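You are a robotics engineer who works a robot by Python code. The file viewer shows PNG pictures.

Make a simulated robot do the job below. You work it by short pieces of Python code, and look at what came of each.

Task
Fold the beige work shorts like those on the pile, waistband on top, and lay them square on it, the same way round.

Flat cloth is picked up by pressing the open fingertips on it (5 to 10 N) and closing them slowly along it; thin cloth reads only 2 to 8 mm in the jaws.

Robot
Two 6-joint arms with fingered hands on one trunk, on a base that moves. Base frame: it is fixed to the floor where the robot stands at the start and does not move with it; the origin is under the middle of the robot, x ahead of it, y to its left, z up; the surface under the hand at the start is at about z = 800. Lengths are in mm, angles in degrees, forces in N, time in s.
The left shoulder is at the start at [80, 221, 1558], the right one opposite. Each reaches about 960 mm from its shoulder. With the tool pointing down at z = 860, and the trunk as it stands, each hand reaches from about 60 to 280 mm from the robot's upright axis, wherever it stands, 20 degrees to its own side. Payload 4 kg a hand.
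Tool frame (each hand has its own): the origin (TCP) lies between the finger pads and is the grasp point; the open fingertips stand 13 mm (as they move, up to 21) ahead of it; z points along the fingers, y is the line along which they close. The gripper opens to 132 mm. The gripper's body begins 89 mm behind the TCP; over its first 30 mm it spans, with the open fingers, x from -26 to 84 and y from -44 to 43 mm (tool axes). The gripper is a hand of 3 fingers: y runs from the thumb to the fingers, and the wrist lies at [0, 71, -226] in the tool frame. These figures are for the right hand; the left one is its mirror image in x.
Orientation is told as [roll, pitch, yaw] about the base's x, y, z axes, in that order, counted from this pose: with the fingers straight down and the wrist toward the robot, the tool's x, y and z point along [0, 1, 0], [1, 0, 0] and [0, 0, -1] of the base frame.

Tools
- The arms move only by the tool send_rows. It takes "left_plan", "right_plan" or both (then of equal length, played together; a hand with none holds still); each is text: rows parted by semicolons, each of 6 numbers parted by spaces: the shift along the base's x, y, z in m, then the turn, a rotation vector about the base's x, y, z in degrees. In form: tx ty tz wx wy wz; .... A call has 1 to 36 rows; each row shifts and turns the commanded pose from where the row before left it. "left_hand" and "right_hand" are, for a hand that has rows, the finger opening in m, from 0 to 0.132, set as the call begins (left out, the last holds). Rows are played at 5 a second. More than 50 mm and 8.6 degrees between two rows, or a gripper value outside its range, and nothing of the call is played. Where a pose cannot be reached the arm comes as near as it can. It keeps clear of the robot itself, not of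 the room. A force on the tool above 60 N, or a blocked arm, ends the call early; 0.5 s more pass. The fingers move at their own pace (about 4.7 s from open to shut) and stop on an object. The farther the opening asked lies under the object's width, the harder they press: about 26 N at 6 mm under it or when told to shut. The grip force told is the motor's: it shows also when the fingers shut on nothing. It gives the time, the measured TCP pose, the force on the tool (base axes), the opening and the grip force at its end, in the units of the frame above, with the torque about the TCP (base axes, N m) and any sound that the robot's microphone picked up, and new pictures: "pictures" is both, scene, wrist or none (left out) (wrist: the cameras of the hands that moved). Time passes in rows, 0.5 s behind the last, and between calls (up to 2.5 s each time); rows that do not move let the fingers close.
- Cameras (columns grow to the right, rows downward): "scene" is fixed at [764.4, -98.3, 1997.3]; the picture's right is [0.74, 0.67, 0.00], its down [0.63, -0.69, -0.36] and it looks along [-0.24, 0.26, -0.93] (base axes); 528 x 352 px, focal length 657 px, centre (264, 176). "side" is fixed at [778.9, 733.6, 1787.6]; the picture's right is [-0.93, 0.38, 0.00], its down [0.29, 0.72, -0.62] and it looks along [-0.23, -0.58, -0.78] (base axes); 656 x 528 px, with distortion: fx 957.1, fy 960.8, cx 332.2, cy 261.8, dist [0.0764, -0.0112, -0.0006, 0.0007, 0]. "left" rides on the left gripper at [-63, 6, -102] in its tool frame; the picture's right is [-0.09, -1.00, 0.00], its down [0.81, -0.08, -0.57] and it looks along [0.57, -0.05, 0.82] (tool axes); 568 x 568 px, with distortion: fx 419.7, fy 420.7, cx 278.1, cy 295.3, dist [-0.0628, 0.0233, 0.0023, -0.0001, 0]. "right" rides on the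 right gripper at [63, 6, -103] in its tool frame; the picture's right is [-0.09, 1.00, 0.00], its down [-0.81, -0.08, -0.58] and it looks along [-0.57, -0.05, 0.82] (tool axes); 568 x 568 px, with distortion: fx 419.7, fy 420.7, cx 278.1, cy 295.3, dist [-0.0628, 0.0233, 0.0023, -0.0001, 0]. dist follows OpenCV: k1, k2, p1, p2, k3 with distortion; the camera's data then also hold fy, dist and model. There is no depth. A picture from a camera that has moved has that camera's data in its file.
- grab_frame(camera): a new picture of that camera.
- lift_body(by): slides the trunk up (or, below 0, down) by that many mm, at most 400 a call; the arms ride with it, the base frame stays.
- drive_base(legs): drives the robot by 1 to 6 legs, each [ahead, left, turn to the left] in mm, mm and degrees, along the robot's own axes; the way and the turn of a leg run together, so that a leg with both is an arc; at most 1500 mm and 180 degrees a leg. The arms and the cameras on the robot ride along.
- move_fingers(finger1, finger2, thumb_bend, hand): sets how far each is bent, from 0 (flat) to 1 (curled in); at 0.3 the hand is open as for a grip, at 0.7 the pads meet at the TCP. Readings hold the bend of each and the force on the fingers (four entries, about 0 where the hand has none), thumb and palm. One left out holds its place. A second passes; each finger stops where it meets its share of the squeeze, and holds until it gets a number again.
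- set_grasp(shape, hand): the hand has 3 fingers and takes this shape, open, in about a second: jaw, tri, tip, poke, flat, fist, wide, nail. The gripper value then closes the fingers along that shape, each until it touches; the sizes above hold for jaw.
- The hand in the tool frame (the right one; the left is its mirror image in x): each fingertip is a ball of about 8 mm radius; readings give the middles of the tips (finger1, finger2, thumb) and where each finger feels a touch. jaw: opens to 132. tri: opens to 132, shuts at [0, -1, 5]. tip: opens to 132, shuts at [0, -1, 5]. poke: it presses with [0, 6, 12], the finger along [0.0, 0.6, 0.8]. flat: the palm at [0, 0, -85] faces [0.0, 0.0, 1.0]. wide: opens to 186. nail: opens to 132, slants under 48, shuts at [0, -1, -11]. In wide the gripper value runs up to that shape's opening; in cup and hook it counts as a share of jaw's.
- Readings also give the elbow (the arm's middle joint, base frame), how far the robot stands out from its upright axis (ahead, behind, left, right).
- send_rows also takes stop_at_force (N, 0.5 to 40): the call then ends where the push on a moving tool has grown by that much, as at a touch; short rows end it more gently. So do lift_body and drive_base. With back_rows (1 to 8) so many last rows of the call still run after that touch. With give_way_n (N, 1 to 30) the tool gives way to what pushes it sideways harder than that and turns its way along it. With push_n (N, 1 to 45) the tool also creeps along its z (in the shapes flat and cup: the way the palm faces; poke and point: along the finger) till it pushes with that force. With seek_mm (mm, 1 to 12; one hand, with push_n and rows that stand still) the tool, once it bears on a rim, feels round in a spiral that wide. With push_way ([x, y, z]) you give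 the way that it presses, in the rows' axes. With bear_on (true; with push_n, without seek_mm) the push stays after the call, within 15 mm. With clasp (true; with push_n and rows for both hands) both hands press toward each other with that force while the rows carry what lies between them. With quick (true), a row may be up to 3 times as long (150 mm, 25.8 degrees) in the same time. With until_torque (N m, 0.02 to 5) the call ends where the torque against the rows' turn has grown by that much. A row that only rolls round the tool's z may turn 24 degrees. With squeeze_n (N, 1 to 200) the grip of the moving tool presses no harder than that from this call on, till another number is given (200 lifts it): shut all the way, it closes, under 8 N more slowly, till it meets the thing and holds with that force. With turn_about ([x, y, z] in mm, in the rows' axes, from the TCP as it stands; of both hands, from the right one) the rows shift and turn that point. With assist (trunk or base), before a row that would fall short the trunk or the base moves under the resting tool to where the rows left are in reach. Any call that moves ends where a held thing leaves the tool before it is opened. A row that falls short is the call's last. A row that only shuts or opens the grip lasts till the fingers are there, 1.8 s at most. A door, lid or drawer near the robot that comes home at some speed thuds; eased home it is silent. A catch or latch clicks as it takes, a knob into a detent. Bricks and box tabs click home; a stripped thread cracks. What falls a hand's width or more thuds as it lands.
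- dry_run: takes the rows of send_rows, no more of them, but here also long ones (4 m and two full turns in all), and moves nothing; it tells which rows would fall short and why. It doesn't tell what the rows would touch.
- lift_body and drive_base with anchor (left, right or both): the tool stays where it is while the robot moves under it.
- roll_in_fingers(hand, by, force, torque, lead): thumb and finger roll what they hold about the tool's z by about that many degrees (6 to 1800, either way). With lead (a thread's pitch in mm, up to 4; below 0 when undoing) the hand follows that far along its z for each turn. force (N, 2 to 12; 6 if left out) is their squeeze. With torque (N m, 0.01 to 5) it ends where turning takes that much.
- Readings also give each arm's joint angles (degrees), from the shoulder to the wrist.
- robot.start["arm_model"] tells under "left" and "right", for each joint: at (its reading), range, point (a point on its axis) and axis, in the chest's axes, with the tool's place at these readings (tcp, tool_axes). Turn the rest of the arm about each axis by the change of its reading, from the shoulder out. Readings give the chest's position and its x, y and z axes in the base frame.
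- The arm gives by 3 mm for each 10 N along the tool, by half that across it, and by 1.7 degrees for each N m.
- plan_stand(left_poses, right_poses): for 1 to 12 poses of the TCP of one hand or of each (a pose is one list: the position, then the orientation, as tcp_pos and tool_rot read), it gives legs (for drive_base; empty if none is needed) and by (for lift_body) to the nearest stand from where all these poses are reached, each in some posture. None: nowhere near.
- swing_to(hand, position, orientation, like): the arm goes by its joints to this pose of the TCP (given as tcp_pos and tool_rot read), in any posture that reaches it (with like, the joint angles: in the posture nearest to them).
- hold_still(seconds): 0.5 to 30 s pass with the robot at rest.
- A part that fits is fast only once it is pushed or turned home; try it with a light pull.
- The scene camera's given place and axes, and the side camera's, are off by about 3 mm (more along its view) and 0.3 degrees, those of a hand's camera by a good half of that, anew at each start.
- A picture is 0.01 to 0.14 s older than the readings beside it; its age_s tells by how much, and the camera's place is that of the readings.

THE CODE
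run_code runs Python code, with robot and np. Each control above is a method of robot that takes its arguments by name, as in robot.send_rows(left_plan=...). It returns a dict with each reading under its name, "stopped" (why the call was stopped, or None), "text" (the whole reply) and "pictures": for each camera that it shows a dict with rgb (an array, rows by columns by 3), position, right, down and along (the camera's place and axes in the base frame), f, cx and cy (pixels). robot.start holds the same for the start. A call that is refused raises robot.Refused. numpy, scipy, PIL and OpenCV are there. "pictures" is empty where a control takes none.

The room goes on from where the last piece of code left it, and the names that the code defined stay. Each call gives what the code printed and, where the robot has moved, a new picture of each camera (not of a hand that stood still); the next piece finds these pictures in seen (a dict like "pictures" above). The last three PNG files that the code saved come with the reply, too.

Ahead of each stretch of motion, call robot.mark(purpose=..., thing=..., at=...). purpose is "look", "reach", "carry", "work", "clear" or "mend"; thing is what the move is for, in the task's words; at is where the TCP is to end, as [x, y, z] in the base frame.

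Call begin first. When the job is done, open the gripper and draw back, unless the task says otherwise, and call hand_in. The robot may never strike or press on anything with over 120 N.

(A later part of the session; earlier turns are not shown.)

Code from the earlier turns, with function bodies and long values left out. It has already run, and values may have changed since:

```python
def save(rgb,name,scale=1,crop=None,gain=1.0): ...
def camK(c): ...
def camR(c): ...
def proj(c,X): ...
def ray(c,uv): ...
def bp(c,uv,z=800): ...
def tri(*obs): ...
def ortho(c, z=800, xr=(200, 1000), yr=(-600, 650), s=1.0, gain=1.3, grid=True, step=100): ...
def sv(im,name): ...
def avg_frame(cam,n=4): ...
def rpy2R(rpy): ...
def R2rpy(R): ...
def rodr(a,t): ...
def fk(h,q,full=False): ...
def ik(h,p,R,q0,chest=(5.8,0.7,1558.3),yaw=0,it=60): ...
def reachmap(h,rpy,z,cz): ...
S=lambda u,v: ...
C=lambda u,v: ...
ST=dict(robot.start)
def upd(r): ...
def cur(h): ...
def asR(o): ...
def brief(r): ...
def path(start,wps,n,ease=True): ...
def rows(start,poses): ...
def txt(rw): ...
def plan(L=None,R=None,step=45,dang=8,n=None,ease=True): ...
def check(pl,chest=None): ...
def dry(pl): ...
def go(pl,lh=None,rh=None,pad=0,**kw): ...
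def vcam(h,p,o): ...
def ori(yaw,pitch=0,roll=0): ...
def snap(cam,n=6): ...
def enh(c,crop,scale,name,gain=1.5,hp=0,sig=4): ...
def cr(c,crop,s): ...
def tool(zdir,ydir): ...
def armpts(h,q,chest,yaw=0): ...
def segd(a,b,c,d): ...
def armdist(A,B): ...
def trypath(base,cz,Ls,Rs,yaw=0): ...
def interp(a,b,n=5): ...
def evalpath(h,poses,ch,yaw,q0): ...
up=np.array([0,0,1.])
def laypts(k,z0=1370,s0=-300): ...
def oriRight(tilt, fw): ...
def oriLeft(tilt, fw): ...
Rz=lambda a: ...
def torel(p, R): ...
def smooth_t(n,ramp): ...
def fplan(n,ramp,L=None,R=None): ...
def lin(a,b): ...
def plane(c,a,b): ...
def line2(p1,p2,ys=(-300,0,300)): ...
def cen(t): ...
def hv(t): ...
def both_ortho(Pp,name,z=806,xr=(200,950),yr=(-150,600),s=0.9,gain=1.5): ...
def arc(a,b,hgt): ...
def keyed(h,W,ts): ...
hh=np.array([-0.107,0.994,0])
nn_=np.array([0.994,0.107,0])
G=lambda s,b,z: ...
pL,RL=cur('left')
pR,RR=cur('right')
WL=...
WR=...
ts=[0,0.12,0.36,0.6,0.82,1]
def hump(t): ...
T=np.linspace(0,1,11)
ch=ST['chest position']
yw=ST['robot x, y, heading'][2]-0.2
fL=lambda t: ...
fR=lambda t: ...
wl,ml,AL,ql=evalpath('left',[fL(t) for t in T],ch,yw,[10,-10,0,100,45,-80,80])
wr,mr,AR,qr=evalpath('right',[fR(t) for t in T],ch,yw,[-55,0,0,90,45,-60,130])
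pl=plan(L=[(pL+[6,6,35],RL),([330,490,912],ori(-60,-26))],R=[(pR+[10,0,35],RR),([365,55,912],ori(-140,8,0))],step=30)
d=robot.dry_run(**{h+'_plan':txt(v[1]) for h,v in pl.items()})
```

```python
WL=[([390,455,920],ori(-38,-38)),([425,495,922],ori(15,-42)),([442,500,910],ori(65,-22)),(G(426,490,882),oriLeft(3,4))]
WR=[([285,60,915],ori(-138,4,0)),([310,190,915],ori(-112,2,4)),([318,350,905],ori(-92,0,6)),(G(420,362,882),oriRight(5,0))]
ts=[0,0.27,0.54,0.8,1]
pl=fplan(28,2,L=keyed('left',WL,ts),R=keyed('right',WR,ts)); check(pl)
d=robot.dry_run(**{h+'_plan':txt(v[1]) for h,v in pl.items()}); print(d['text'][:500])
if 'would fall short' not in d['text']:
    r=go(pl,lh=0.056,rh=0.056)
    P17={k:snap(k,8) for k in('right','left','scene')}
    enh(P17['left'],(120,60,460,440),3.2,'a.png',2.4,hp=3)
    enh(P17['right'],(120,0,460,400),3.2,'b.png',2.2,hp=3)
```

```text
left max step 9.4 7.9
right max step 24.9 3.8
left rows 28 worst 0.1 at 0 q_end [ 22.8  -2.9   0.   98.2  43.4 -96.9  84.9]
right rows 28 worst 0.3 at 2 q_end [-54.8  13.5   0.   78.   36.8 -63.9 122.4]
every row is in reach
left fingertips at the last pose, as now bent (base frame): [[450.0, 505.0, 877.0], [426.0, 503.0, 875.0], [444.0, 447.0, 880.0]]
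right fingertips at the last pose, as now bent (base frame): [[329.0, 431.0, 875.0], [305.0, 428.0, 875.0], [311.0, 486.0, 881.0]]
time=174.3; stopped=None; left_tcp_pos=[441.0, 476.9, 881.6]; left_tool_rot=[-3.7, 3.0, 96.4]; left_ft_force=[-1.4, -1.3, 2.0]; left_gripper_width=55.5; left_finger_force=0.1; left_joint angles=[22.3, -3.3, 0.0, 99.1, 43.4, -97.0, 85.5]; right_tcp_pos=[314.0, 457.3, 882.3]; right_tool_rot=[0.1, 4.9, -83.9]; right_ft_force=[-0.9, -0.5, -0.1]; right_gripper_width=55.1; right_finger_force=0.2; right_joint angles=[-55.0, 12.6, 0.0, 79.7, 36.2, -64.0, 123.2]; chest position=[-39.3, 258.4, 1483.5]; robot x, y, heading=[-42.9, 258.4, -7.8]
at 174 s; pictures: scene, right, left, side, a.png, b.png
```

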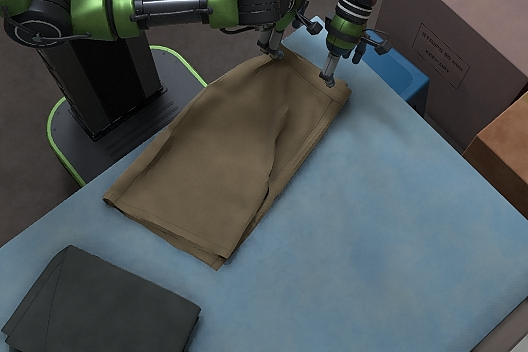

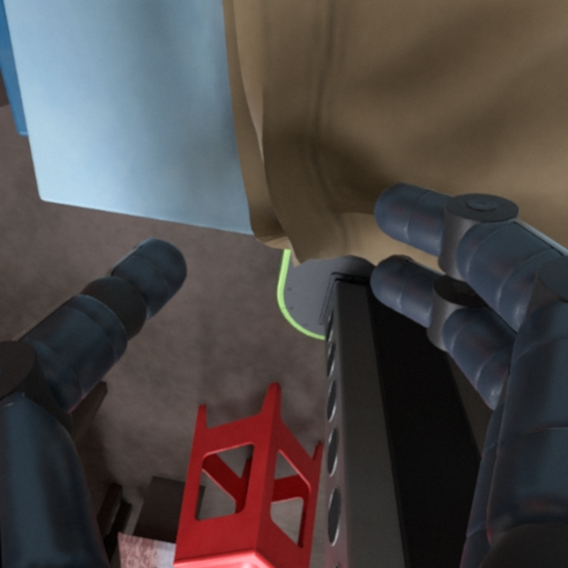

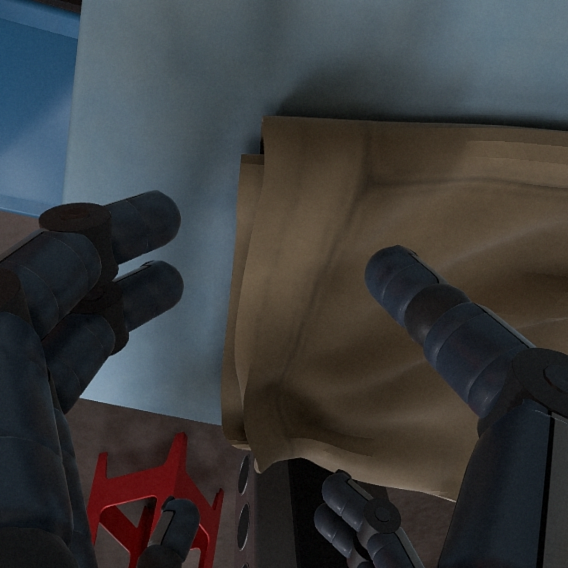

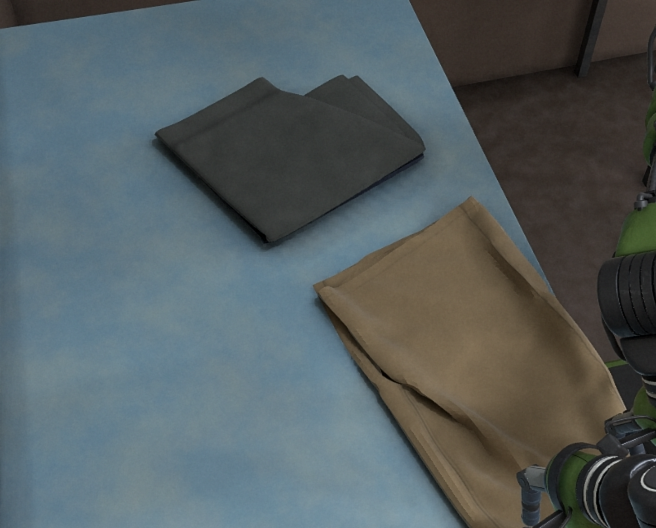

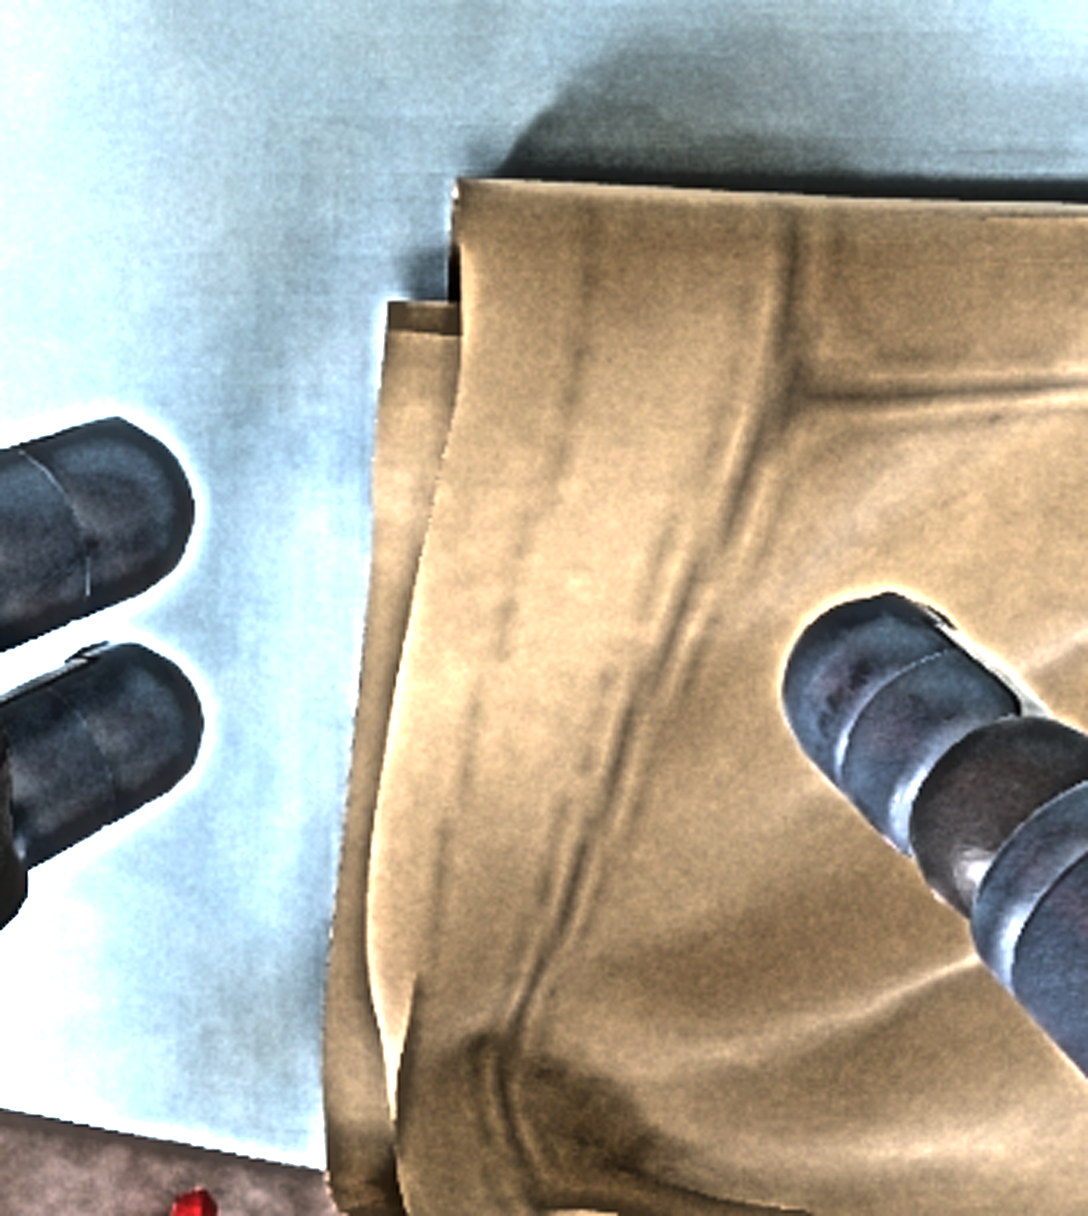

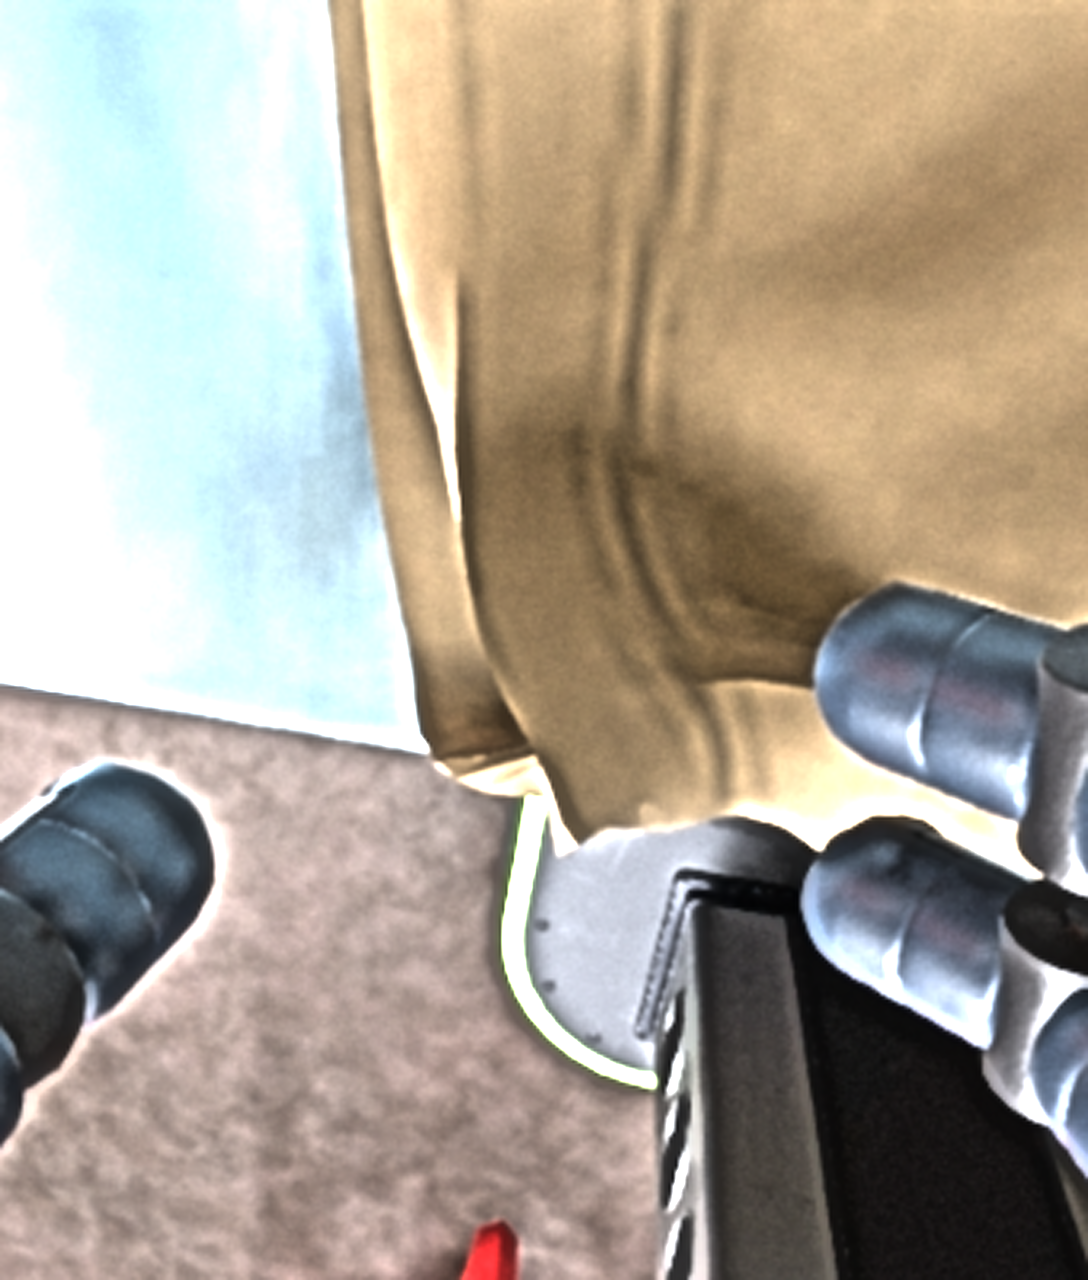

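```python
La=cr(P17['left'],(120,60),3.2); Ra=cr(P17['right'],(120,0),3.2)
for n,uv in [('outer fold corner',(458,182)),('inner fold corner',(388,303)),('inner edge',(370,560)),('outer edge',(425,560))]:
    c,p=La(*uv); print(n,bp(c,p,815))
for n,uv in [('inner edge',(340,100)),('inner edge',(380,500)),('inner corner',(435,765)),('top edge',(465,560)),('top corner',(565,855))]:
    c,p=Ra(*uv); print(n,bp(c,p,815))
print(tri(La(330,1180),Ra(435,765)))
tL=np.array([432,474,0]); tR=np.array([320,452,0])
oLp=oriLeft(1,0); oRp=oriRight(2,0)
pl=plan(L=[(tL+up*840,oLp)],R=[(tR+up*840,oRp)],step=22); check(pl)
d=robot.dry_run(**{h+'_plan':txt(v[1]) for h,v in pl.items()}); print(d['text'][:300])
```

```text
outer fold corner [470.9 484.9 815. ]
inner fold corner [455.1 490.8 815. ]
inner edge [420.1 487.7 815. ]
outer edge [421.5 480.2 815. ]
inner edge [369.3 482.5 815. ]
inner edge [324.8 479.7 815. ]
inner corner [287.  473.2 815. ]
top edge [317.3 468.8 815. ]
top corner [273.1 454.  815. ]
(array([280. , 475. , 802.1]), [0.025634594171031814, 0.009594261183910787])
left rows 2 worst 0.0 at 0 q_end [ 20.9  -1.9   0.   90.7  40.7 -93.7  84.2]
right rows 2 worst 0.0 at 0 q_end [-54.9  15.4   0.   69.1  36.1 -59.7 119.1]
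every row is in reach
left fingertips at the last pose, as now bent (base frame): [[440.0, 511.0, 835.0], [416.0, 508.0, 835.0], [436.0, 438.0, 837.0]]
right fingertips at the last pose, as now bent (base frame): [[336.0, 417.0, 834.0], [312.0, 416.0, 834.0], [316.0, 489.0, 838.0]]
at 174 s; pictures: scene, side
```

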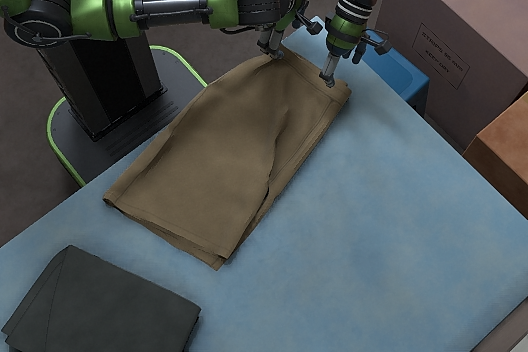

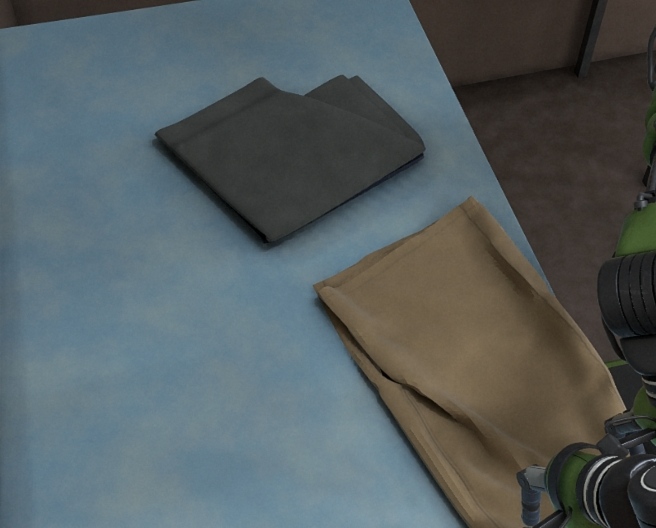

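```python
tL=np.array([435,474,0]); tR=np.array([318,455,0])
oLp=oriLeft(2,-3); oRp=oriRight(-3,3)
pl=plan(L=[(tL+up*838,oLp)],R=[(tR+up*838,oRp)],step=22); check(pl)
d=robot.dry_run(**{h+'_plan':txt(v[1]) for h,v in pl.items()}); print(d['text'][:300])
if 'would fall short' not in d['text']:
    r=go(pl,lh=0.056,rh=0.066)
    pl=plan(L=[(tL+up*812,oLp)],R=[(tR+up*812,oRp)],step=4,ease=False); r=go(pl,stop_at_force=5)
    r=upd(robot.send_rows(left_plan=txt(np.zeros((3,6))),right_plan=txt(np.zeros((3,6))),push_n=7)); brief(r)
    print(r['left_fingertips'],r.get('left_touch'),r['right_fingertips'],r.get('right_touch'))
```

```text
left rows 3 worst 0.0 at 2 q_end [ 21.2   0.5   0.   87.4  41.4 -95.7  85.4]
right rows 3 worst 0.0 at 2 q_end [-58.   16.3   0.   68.5  28.5 -59.  123.5]
every row is in reach
left fingertips at the last pose, as now bent (base frame): [[443.0, 510.0, 832.0], [419.0, 508.0, 833.0], [438.0, 437.0, 836.0]]
right fingertips at the last pose, as now bent (base frame): [[334.0, 420.0, 836.0], [310.0, 418.0, 834.0], [314.0, 491.0, 832.0]]
time=175.5; stopped=None; left_tcp_pos=[434.7, 473.2, 839.1]; left_tool_rot=[2.8, 1.9, 96.1]; left_ft_force=[-1.5, -1.1, 1.4]; left_gripper_width=55.5; left_finger_force=0.1; left_joint angles=[20.8, -0.1, 0.0, 88.9, 41.4, -95.9, 85.7]; right_tcp_pos=[317.7, 454.6, 838.1]; right_tool_rot=[3.1, -2.7, -83.8]; right_ft_force=[-0.2, -0.6, 0.6]; right_gripper_width=65.4; right_finger_force=0.1; right_joint angles=[-58.1, 15.4, 0.0, 70.1, 28.2, -59.1, 124.0]; chest position=[-39.2, 258.6, 1483.5]; robot x, y, heading=[-42.9, 258.4, -7.8]
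time=177.7; stopped=stopped in row 7 (right hand): the force on the tool changed by as much as was asked; the commanded pose now lies on the row's line, as far along as the tool got; left_tcp_pos=[435.8, 474.2, 817.0]; left_tool_rot=[3.0, 2.1, 96.0]; left_ft_force=[-2.3, -0.3, 3.7]; left_gripper_width=55.5; left_finger_force=0.0; left_joint angles=[21.0, 0.8, 0.0, 84.1, 41.3, -93.2, 83.0]; right_tcp_pos=[318.2, 455.6, 817.5]; right_tool_rot=[2.6, -3.3, -83.8]; right_ft_force=[-0.1, -0.9, 2.4]; right_gripper_width=66.1; right_finger_force=0.1; right_joint angles=[-58.1, 16.9, 0.0, 64.5, 29.1, -56.1, 122.2]; chest position=[-39.3, 258.7, 1483.4]; robot x, y, heading=[-42.9, 258.4, -7.8]
time=178.8; stopped=None; left_tcp_pos=[435.3, 473.7, 816.3]; left_tool_rot=[2.9, 2.1, 96.1]; left_ft_force=[-2.2, 0.3, 6.3]; left_gripper_width=55.9; left_finger_force=0.2; left_joint angles=[21.0, 0.8, 0.0, 83.8, 41.3, -93.0, 82.9]; right_tcp_pos=[318.1, 455.4, 817.0]; right_tool_rot=[2.6, -3.3, -83.8]; right_ft_force=[-0.5, -1.4, 6.7]; right_gripper_width=66.1; right_finger_force=0.0; right_joint angles=[-58.1, 17.1, 0.0, 64.1, 29.2, -55.9, 122.0]; chest position=[-40.4, 258.1, 1483.6]; robot x, y, heading=[-42.9, 258.4, -7.8]
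[[-12.2, 36.0, 4.5], [11.9, 36.6, 4.7], [0.1, -37.4, 4.0]] [[-16.1, 36.0, 13.8], None, None] [[12.2, 41.5, 5.8], [-12.0, 41.3, 5.5], [0.1, -42.7, 3.8]] [None, None, [-5.0, -46.1, 13.1]]
at 179 s; pictures: scene, right, left, side
```

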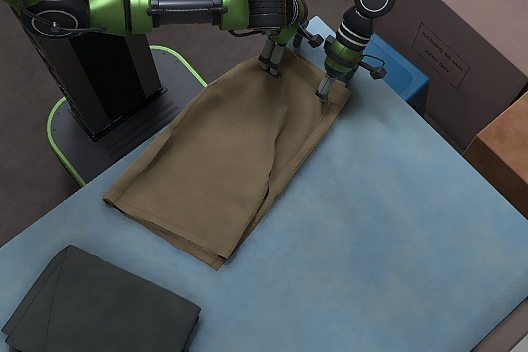

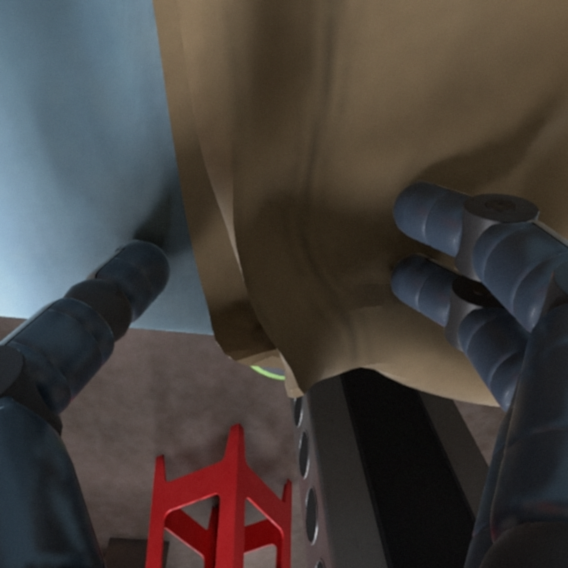

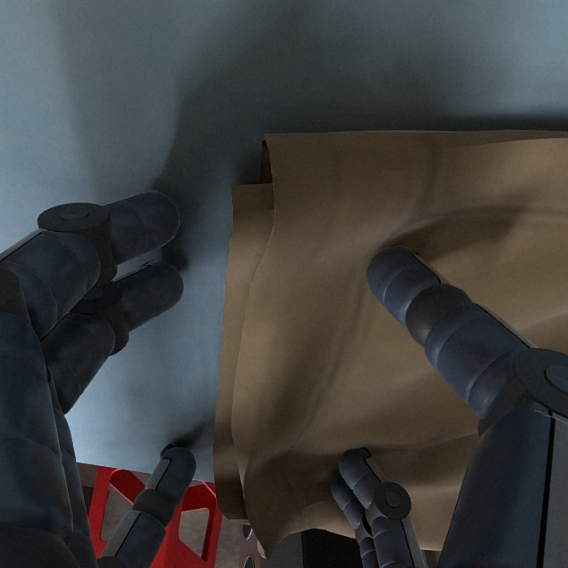

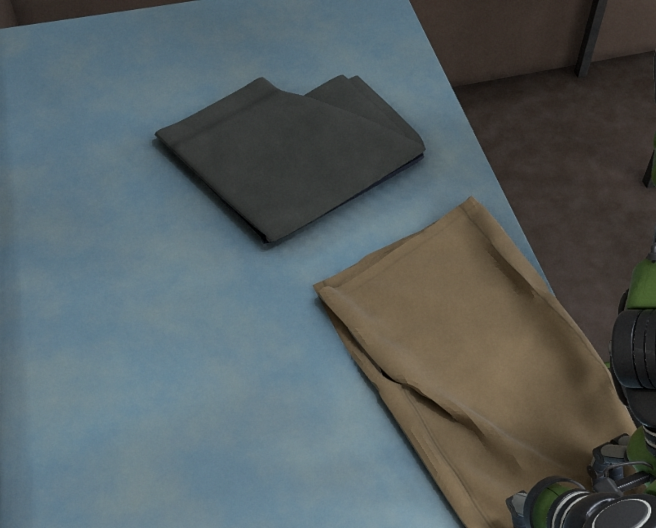

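```python
pl=plan(L=[(cur('left')[0],oriLeft(0.3,-2))],R=[(cur('right')[0],oriRight(-1.2,2))],n=1)
r=go(pl,pad=2,push_n=8)
r=upd(robot.send_rows(left_plan=txt(np.zeros((12,6))),right_plan=txt(np.zeros((12,6))),left_hand=0.0,right_hand=0.0,push_n=8)); brief(r)
print(r['left_fingertips'],r['right_fingertips'])
robot.mark(purpose='work',thing='beige work shorts: fold the waistband over onto the legs',at=[495,-25,852])
pL,RL=cur('left'); pR,RR=cur('right')
pl=plan(L=[(pL+up*55-hh*18,RL)],R=[(pR+up*55-hh*14,RR)],step=16); r=go(pl,pad=1)
P18={k:snap(k,6) for k in('right','left','scene')}
enh(P18['left'],(100,40,480,480),2.8,'a.png',2.4,hp=2)
enh(P18['right'],(100,0,480,440),2.8,'b.png',2.2,hp=2)
enh(P18['scene'],(200,10,400,170),6,'c.png',1.9,hp=1,sig=3)
```

```text
time=179.8; stopped=None; left_tcp_pos=[435.3, 473.5, 817.1]; left_tool_rot=[2.2, 1.0, 96.0]; left_ft_force=[-2.7, 0.3, 9.1]; left_gripper_width=55.1; left_finger_force=0.2; left_joint angles=[20.3, 0.4, 0.0, 84.7, 40.4, -92.3, 83.2]; right_tcp_pos=[318.5, 454.6, 817.3]; right_tool_rot=[2.2, -1.6, -83.9]; right_ft_force=[-1.6, -1.2, 9.2]; right_gripper_width=66.1; right_finger_force=0.0; right_joint angles=[-57.2, 16.5, 0.0, 64.6, 31.5, -55.7, 120.4]; chest position=[-41.2, 258.0, 1483.6]; robot x, y, heading=[-42.9, 258.4, -7.8]
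time=185.0; stopped=None; left_tcp_pos=[435.1, 473.4, 815.7]; left_tool_rot=[2.3, 0.6, 96.0]; left_ft_force=[-3.4, -0.2, 8.5]; left_gripper_width=10.6; left_finger_force=26.3; left_joint angles=[20.2, 0.4, 0.0, 84.6, 40.1, -92.1, 83.2]; right_tcp_pos=[319.1, 454.0, 816.4]; right_tool_rot=[2.3, -1.2, -83.9]; right_ft_force=[0.7, -2.8, 8.2]; right_gripper_width=12.2; right_finger_force=25.7; right_joint angles=[-57.1, 16.3, 0.0, 64.7, 31.8, -55.3, 120.0]; chest position=[-40.8, 257.6, 1483.5]; robot x, y, heading=[-42.9, 258.4, -7.8]
[[-12.6, -5.9, 2.6], [12.2, -5.0, 1.8], [-0.2, -22.2, 2.5]] [[12.4, 24.1, 3.9], [-12.2, 23.3, 4.0], [-0.4, 10.6, -2.8]]
time=186.4; stopped=None; left_tcp_pos=[436.7, 455.8, 868.0]; left_tool_rot=[2.3, 0.4, 96.0]; left_ft_force=[-2.4, -0.6, 0.4]; left_gripper_width=10.3; left_finger_force=26.1; left_joint angles=[17.3, -1.1, 0.0, 95.1, 40.5, -97.1, 91.3]; right_tcp_pos=[320.2, 440.4, 868.9]; right_tool_rot=[2.2, -1.0, -83.9]; right_ft_force=[0.7, -0.3, -0.4]; right_gripper_width=10.6; right_finger_force=25.8; right_joint angles=[-55.8, 12.8, 0.0, 78.6, 29.7, -64.7, 124.7]; chest position=[-39.2, 258.3, 1483.5]; robot x, y, heading=[-42.9, 258.4, -7.8]
at 186 s; pictures: scene, right, left, side, a.png, b.png, c.png
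```

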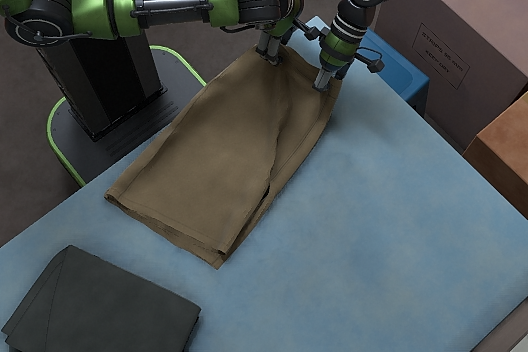

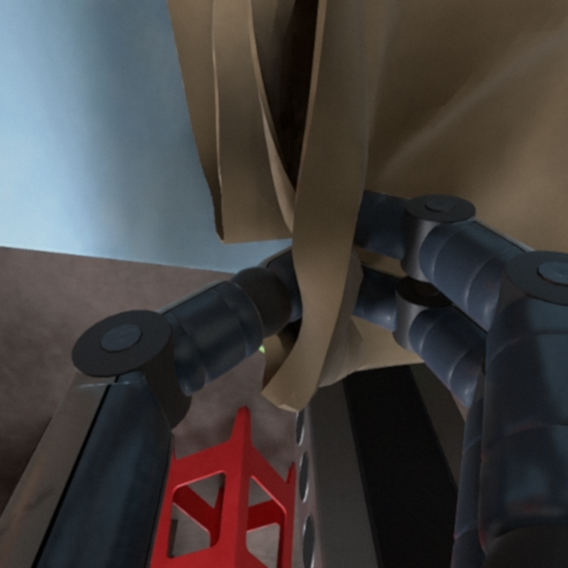

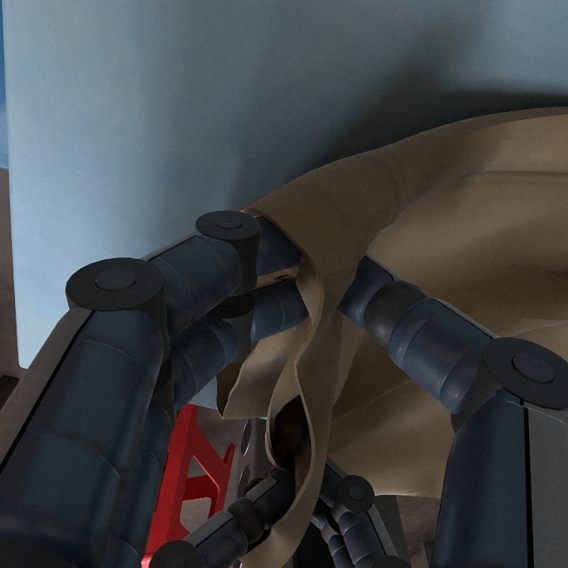

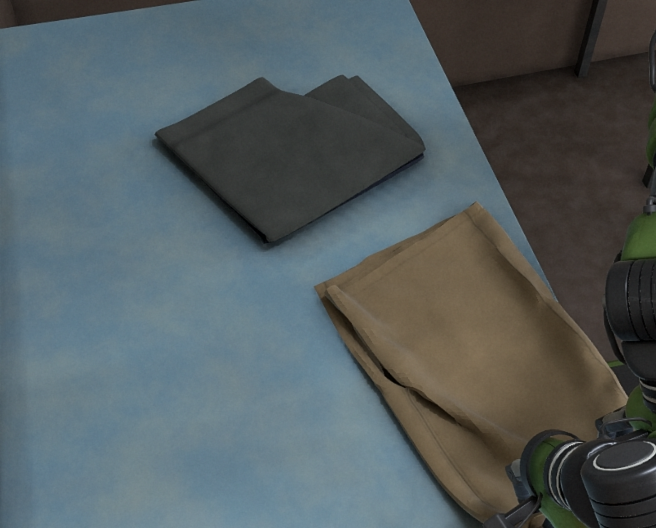

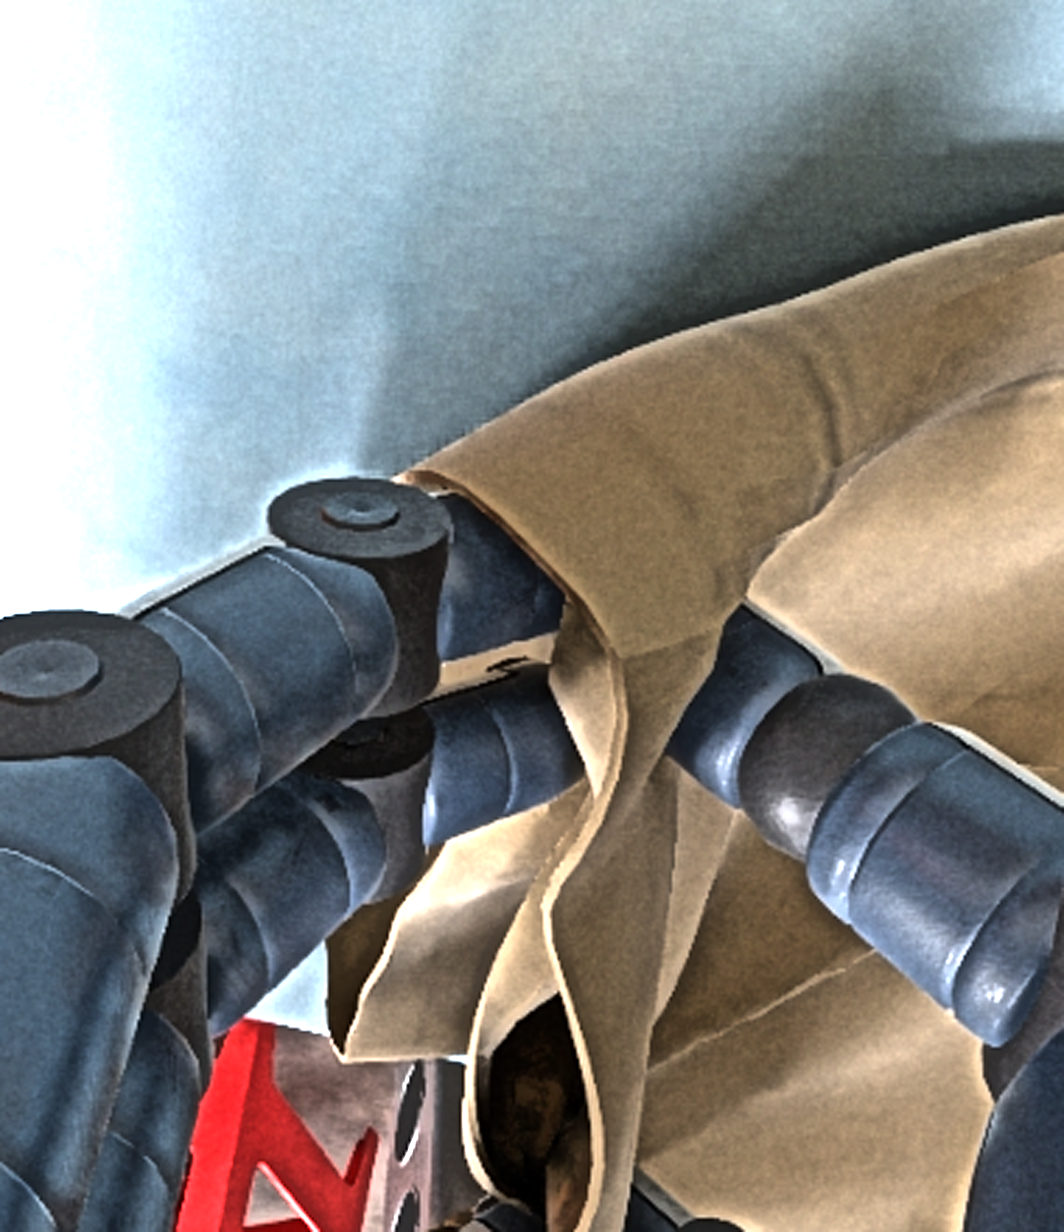

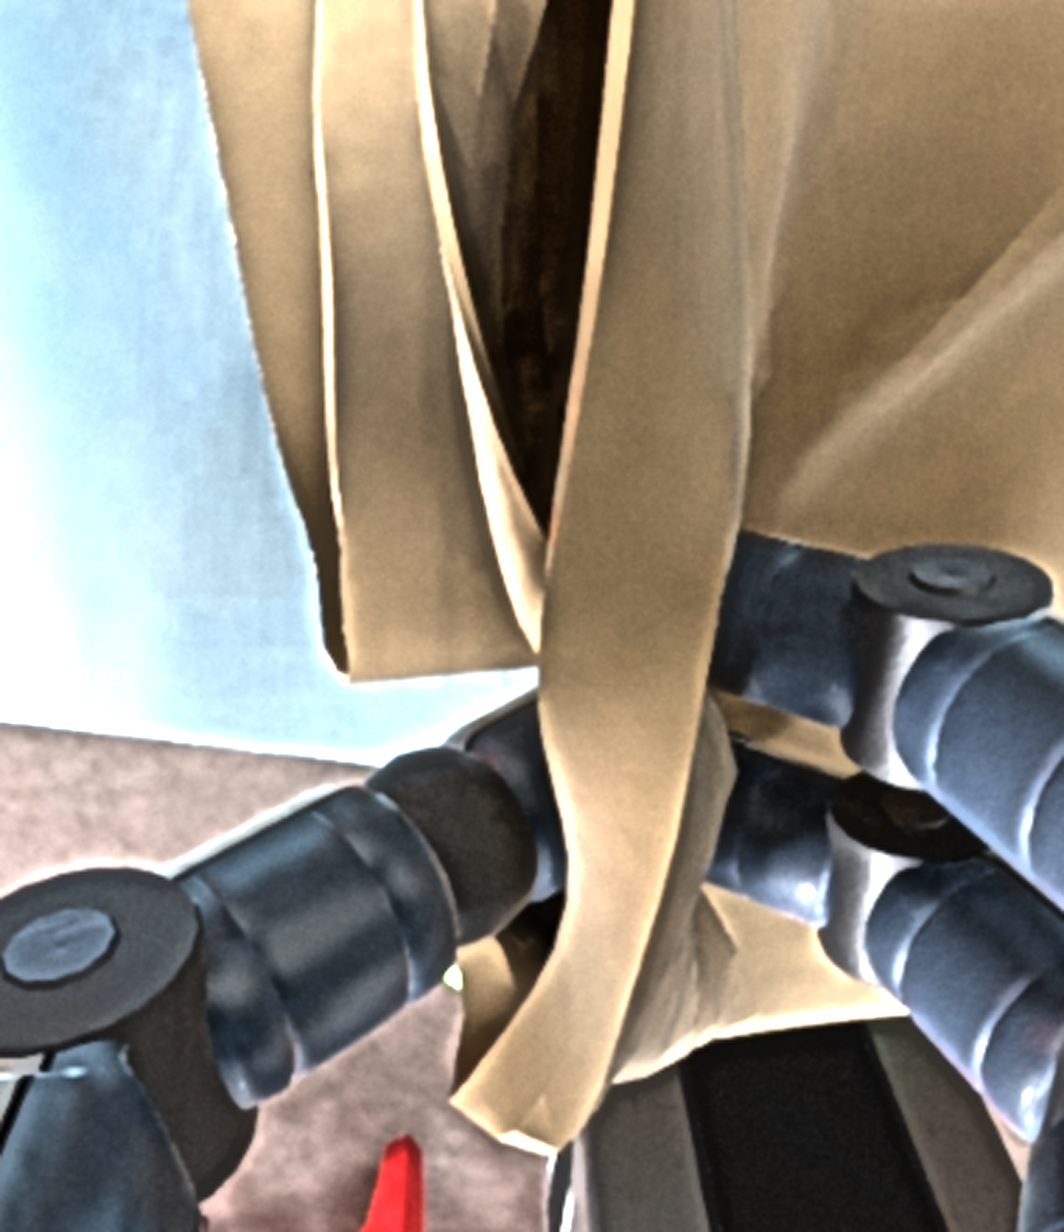

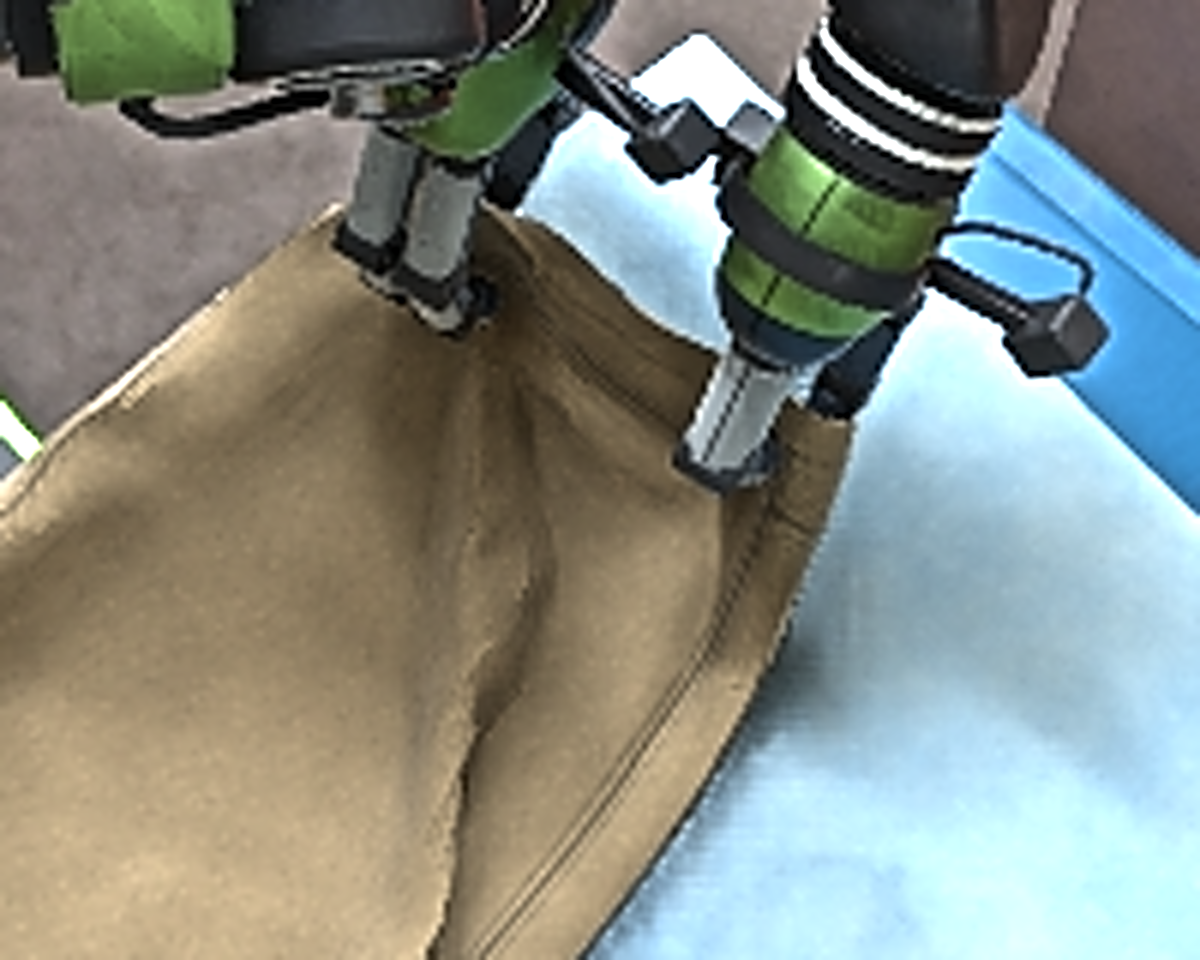

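```python
cs=snap('side'); cl=snap('left'); crr=snap('right'); csc=snap('scene')
enh(cl,(0,0,568,568),1.7,'l.png',gain=1.3)
enh(crr,(0,0,568,568),1.7,'r.png',gain=1.3)
enh(cs,(0,0,656,528),1.7,'s.png',gain=1.3)
print(ST['left_tcp_pos'],ST['right_tcp_pos'],ST['left_tool_rot'],ST['right_tool_rot'])
for c in(cl,crr): print(c['position'],c['right'],c['down'],c['along'])
```

```text
[436.7, 455.8, 868.0] [320.2, 440.4, 868.9] [2.3, 0.4, 96.0] [2.2, -1.0, -83.9]
[502.5 469.1 967.8] [ 0.2 -1.   0. ] [-0.8 -0.2  0.6] [-0.6 -0.1 -0.8]
[379.1 442.9 974.5] [ 0. -1.  0.] [-0.8 -0.   0.5] [-0.5 -0.  -0.8]
at 186 s; pictures: l.png, r.png, s.png
```

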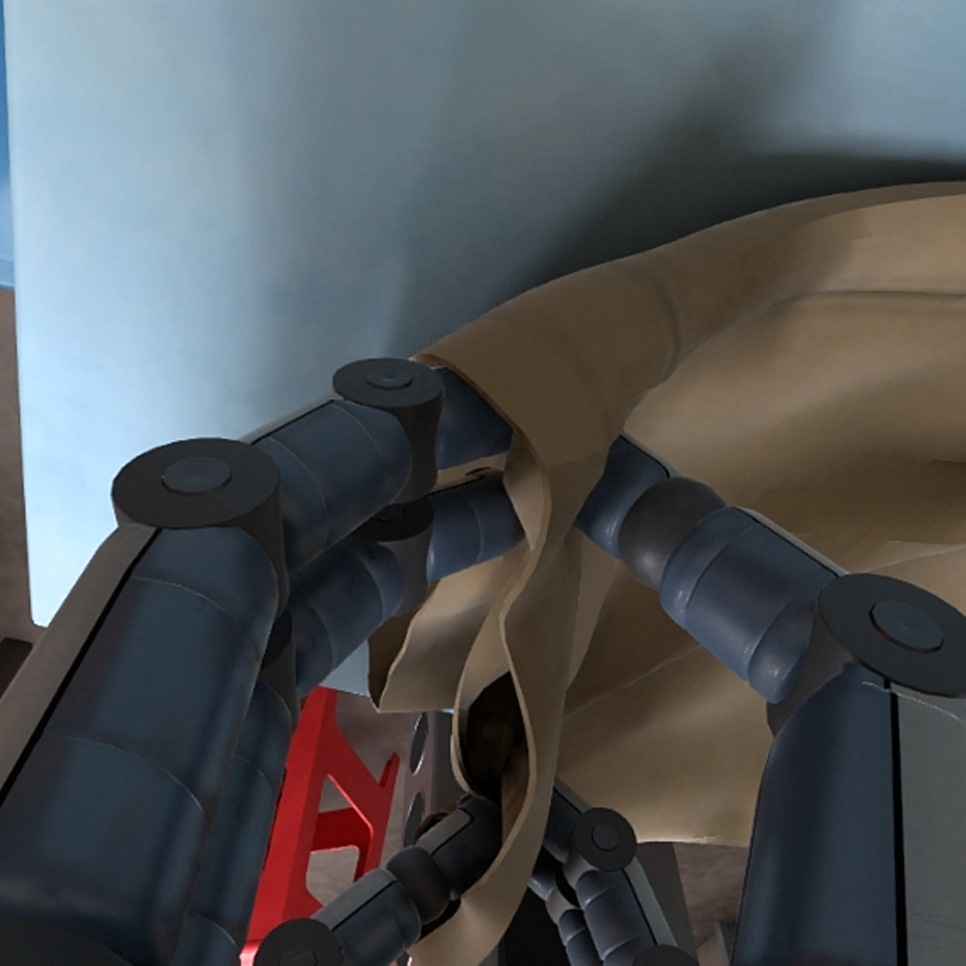

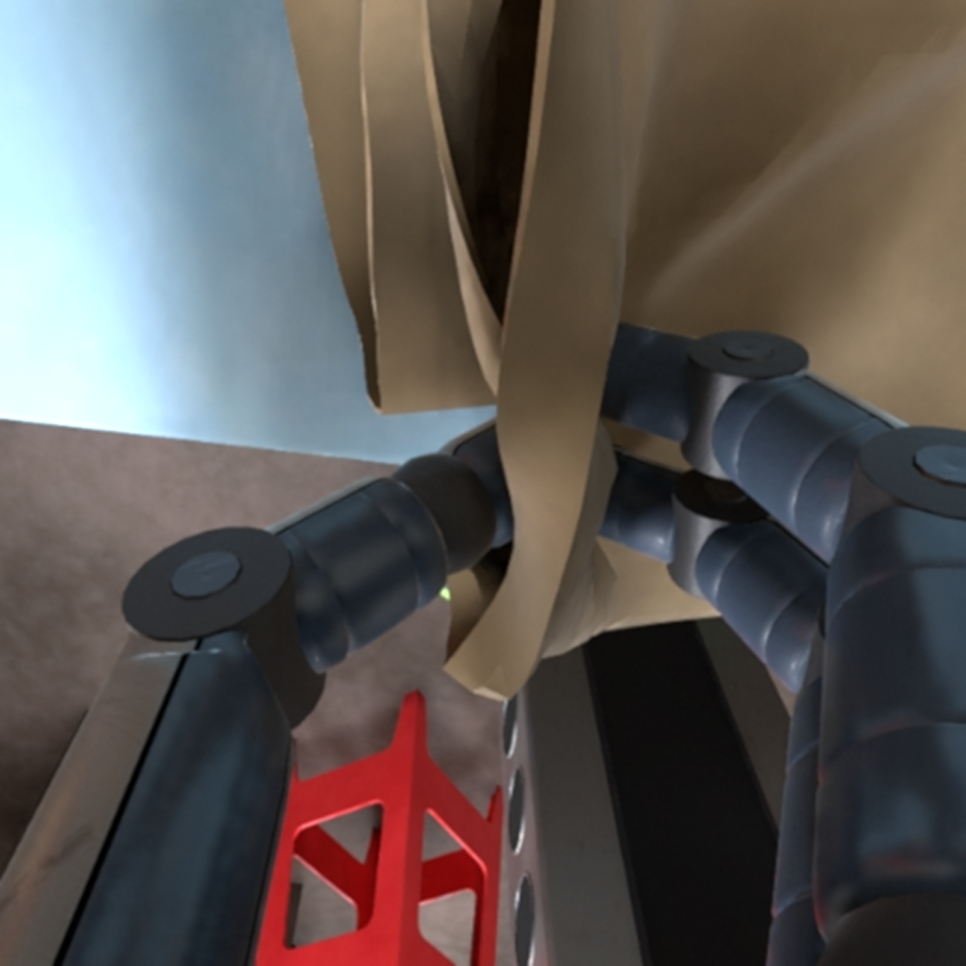

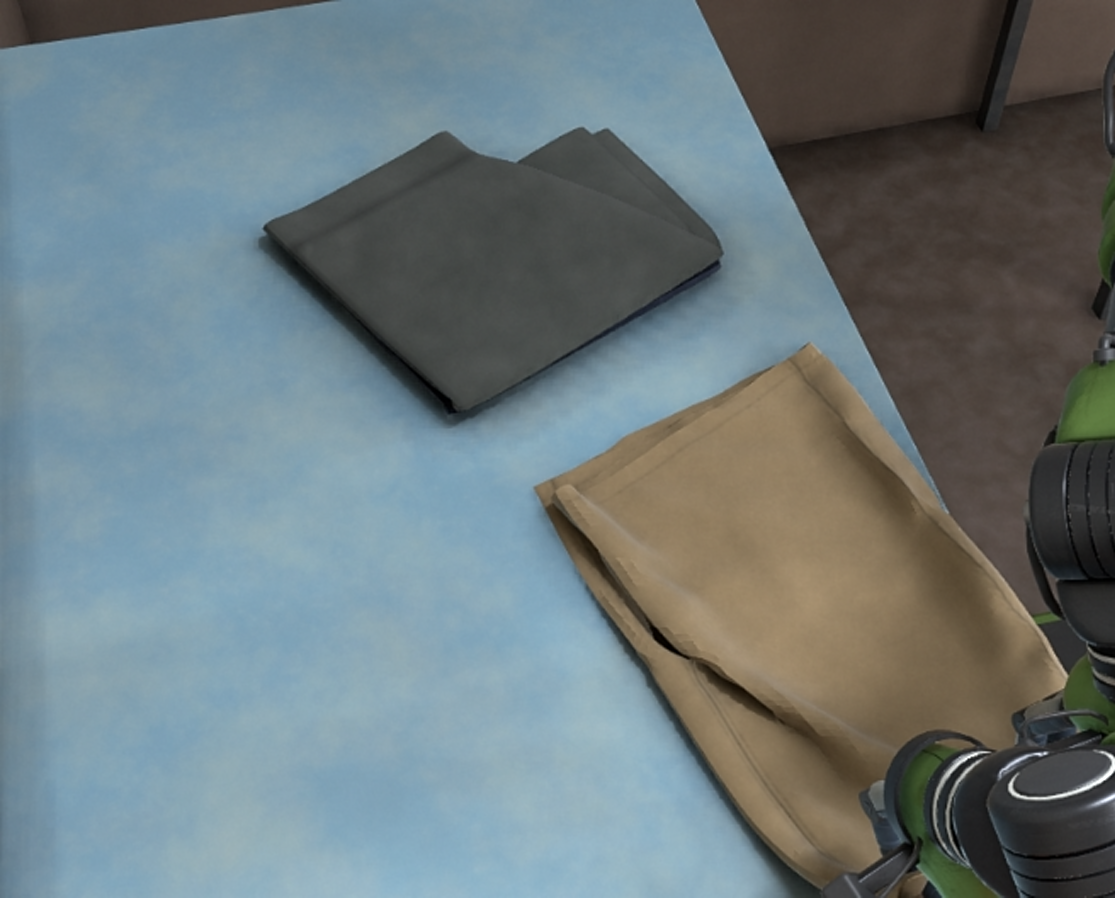

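```python
fl=cr(cl,(0,0),1.7); fr=cr(crr,(0,0),1.7)
print('B',tri(fl(378,707),fr(378,410)))
print('top corner',tri(fl(412,945),fr(447,668)))
for uv in [(372,300),(366,150),(362,0)]:
    print('upper layer',uv,[bp(*fr(*uv),z) for z in (805,820,835,850)])
for uv in [(362,320),(330,215),(310,140),(287,0)]:
    print('lower layer',uv,[bp(*fr(*uv),z) for z in (805,820,835,850)])
for uv in [(400,650),(420,590),(470,470)]:
    print('L upper layer',uv,[bp(*fl(*uv),z) for z in (805,820,835,850)])
print('far corner',[bp(*fl(415,358),z) for z in (850,860,870,880)])
enh(cl,(190,180,400,440),4,'l.png',gain=1.8)
enh(csc,(200,0,528,300),3.2,'sc.png',gain=1.3)
print({k:v for k,v in ST.items() if 'tip' in k or 'bend' in k or 'touch' in k})
```

```text
B (array([308.1, 461.3, 826.1]), [0.5405958494243327, 0.709218610387301])
top corner (array([291.9, 444.3, 890. ]), [1.362301394531851, 2.141586465531646])
upper layer (372, 300) [array([327. , 464.1, 805. ]), array([331.6, 462.2, 820. ]), array([336.2, 460.4, 835. ]), array([340.9, 458.5, 850. ])]
upper layer (366, 150) [array([360.2, 463.5, 805. ]), array([361.9, 461.7, 820. ]), array([363.6, 459.9, 835. ]), array([365.2, 458.1, 850. ])]
upper layer (362, 0) [array([387.8, 462.7, 805. ]), array([387.1, 460.9, 820. ]), array([386.3, 459.2, 835. ]), array([385.5, 457.4, 850. ])]
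lower layer (362, 320) [array([322.1, 466.8, 805. ]), array([327.1, 464.7, 820. ]), array([332.2, 462.6, 835. ]), array([337.2, 460.5, 850. ])]
lower layer (330, 215) [array([346.6, 472.5, 805. ]), array([349.5, 469.9, 820. ]), array([352.3, 467.3, 835. ]), array([355.2, 464.6, 850. ])]
lower layer (310, 140) [array([362.2, 475.5, 805. ]), array([363.7, 472.6, 820. ]), array([365.2, 469.7, 835. ]), array([366.7, 466.8, 850. ])]
lower layer (287, 0) [array([387.8, 477.6, 805. ]), array([387. , 474.5, 820. ]), array([386.2, 471.4, 835. ]), array([385.5, 468.4, 850. ])]
L upper layer (400, 650) [array([312.5, 456.1, 805. ]), array([330. , 457.3, 820. ]), array([347.5, 458.5, 835. ]), array([365. , 459.7, 850. ])]
L upper layer (420, 590) [array([342.1, 453.7, 805. ]), array([356.9, 455.1, 820. ]), array([371.7, 456.5, 835. ]), array([386.5, 457.9, 850. ])]
L upper layer (470, 470) [array([390.7, 447.1, 805. ]), array([401. , 449.1, 820. ]), array([411.3, 451.1, 835. ]), array([421.6, 453.1, 850. ])]
far corner [array([443.9, 467.7, 850. ]), array([448.9, 467.8, 860. ]), array([453.9, 467.9, 870. ]), array([458.8, 468. , 880. ])]
{'left_bend': [0.76, 0.75, 0.6], 'left_fingertips': [[-11.5, -4.9, 1.8], [12.2, -5.0, 1.8], [0.1, -21.3, 2.1]], 'right_bend': [0.61, 0.62, 0.71], 'right_fingertips': [[11.5, 22.4, 4.2], [-12.4, 22.3, 3.3], [-0.4, 10.6, -2.8]], 'left_touch': [[-16.1, 36.0, 13.8], None, None], 'right_touch': [None, None, [-5.0, -46.1, 13.1]]}
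at 186 s; pictures: l.png, sc.png
```

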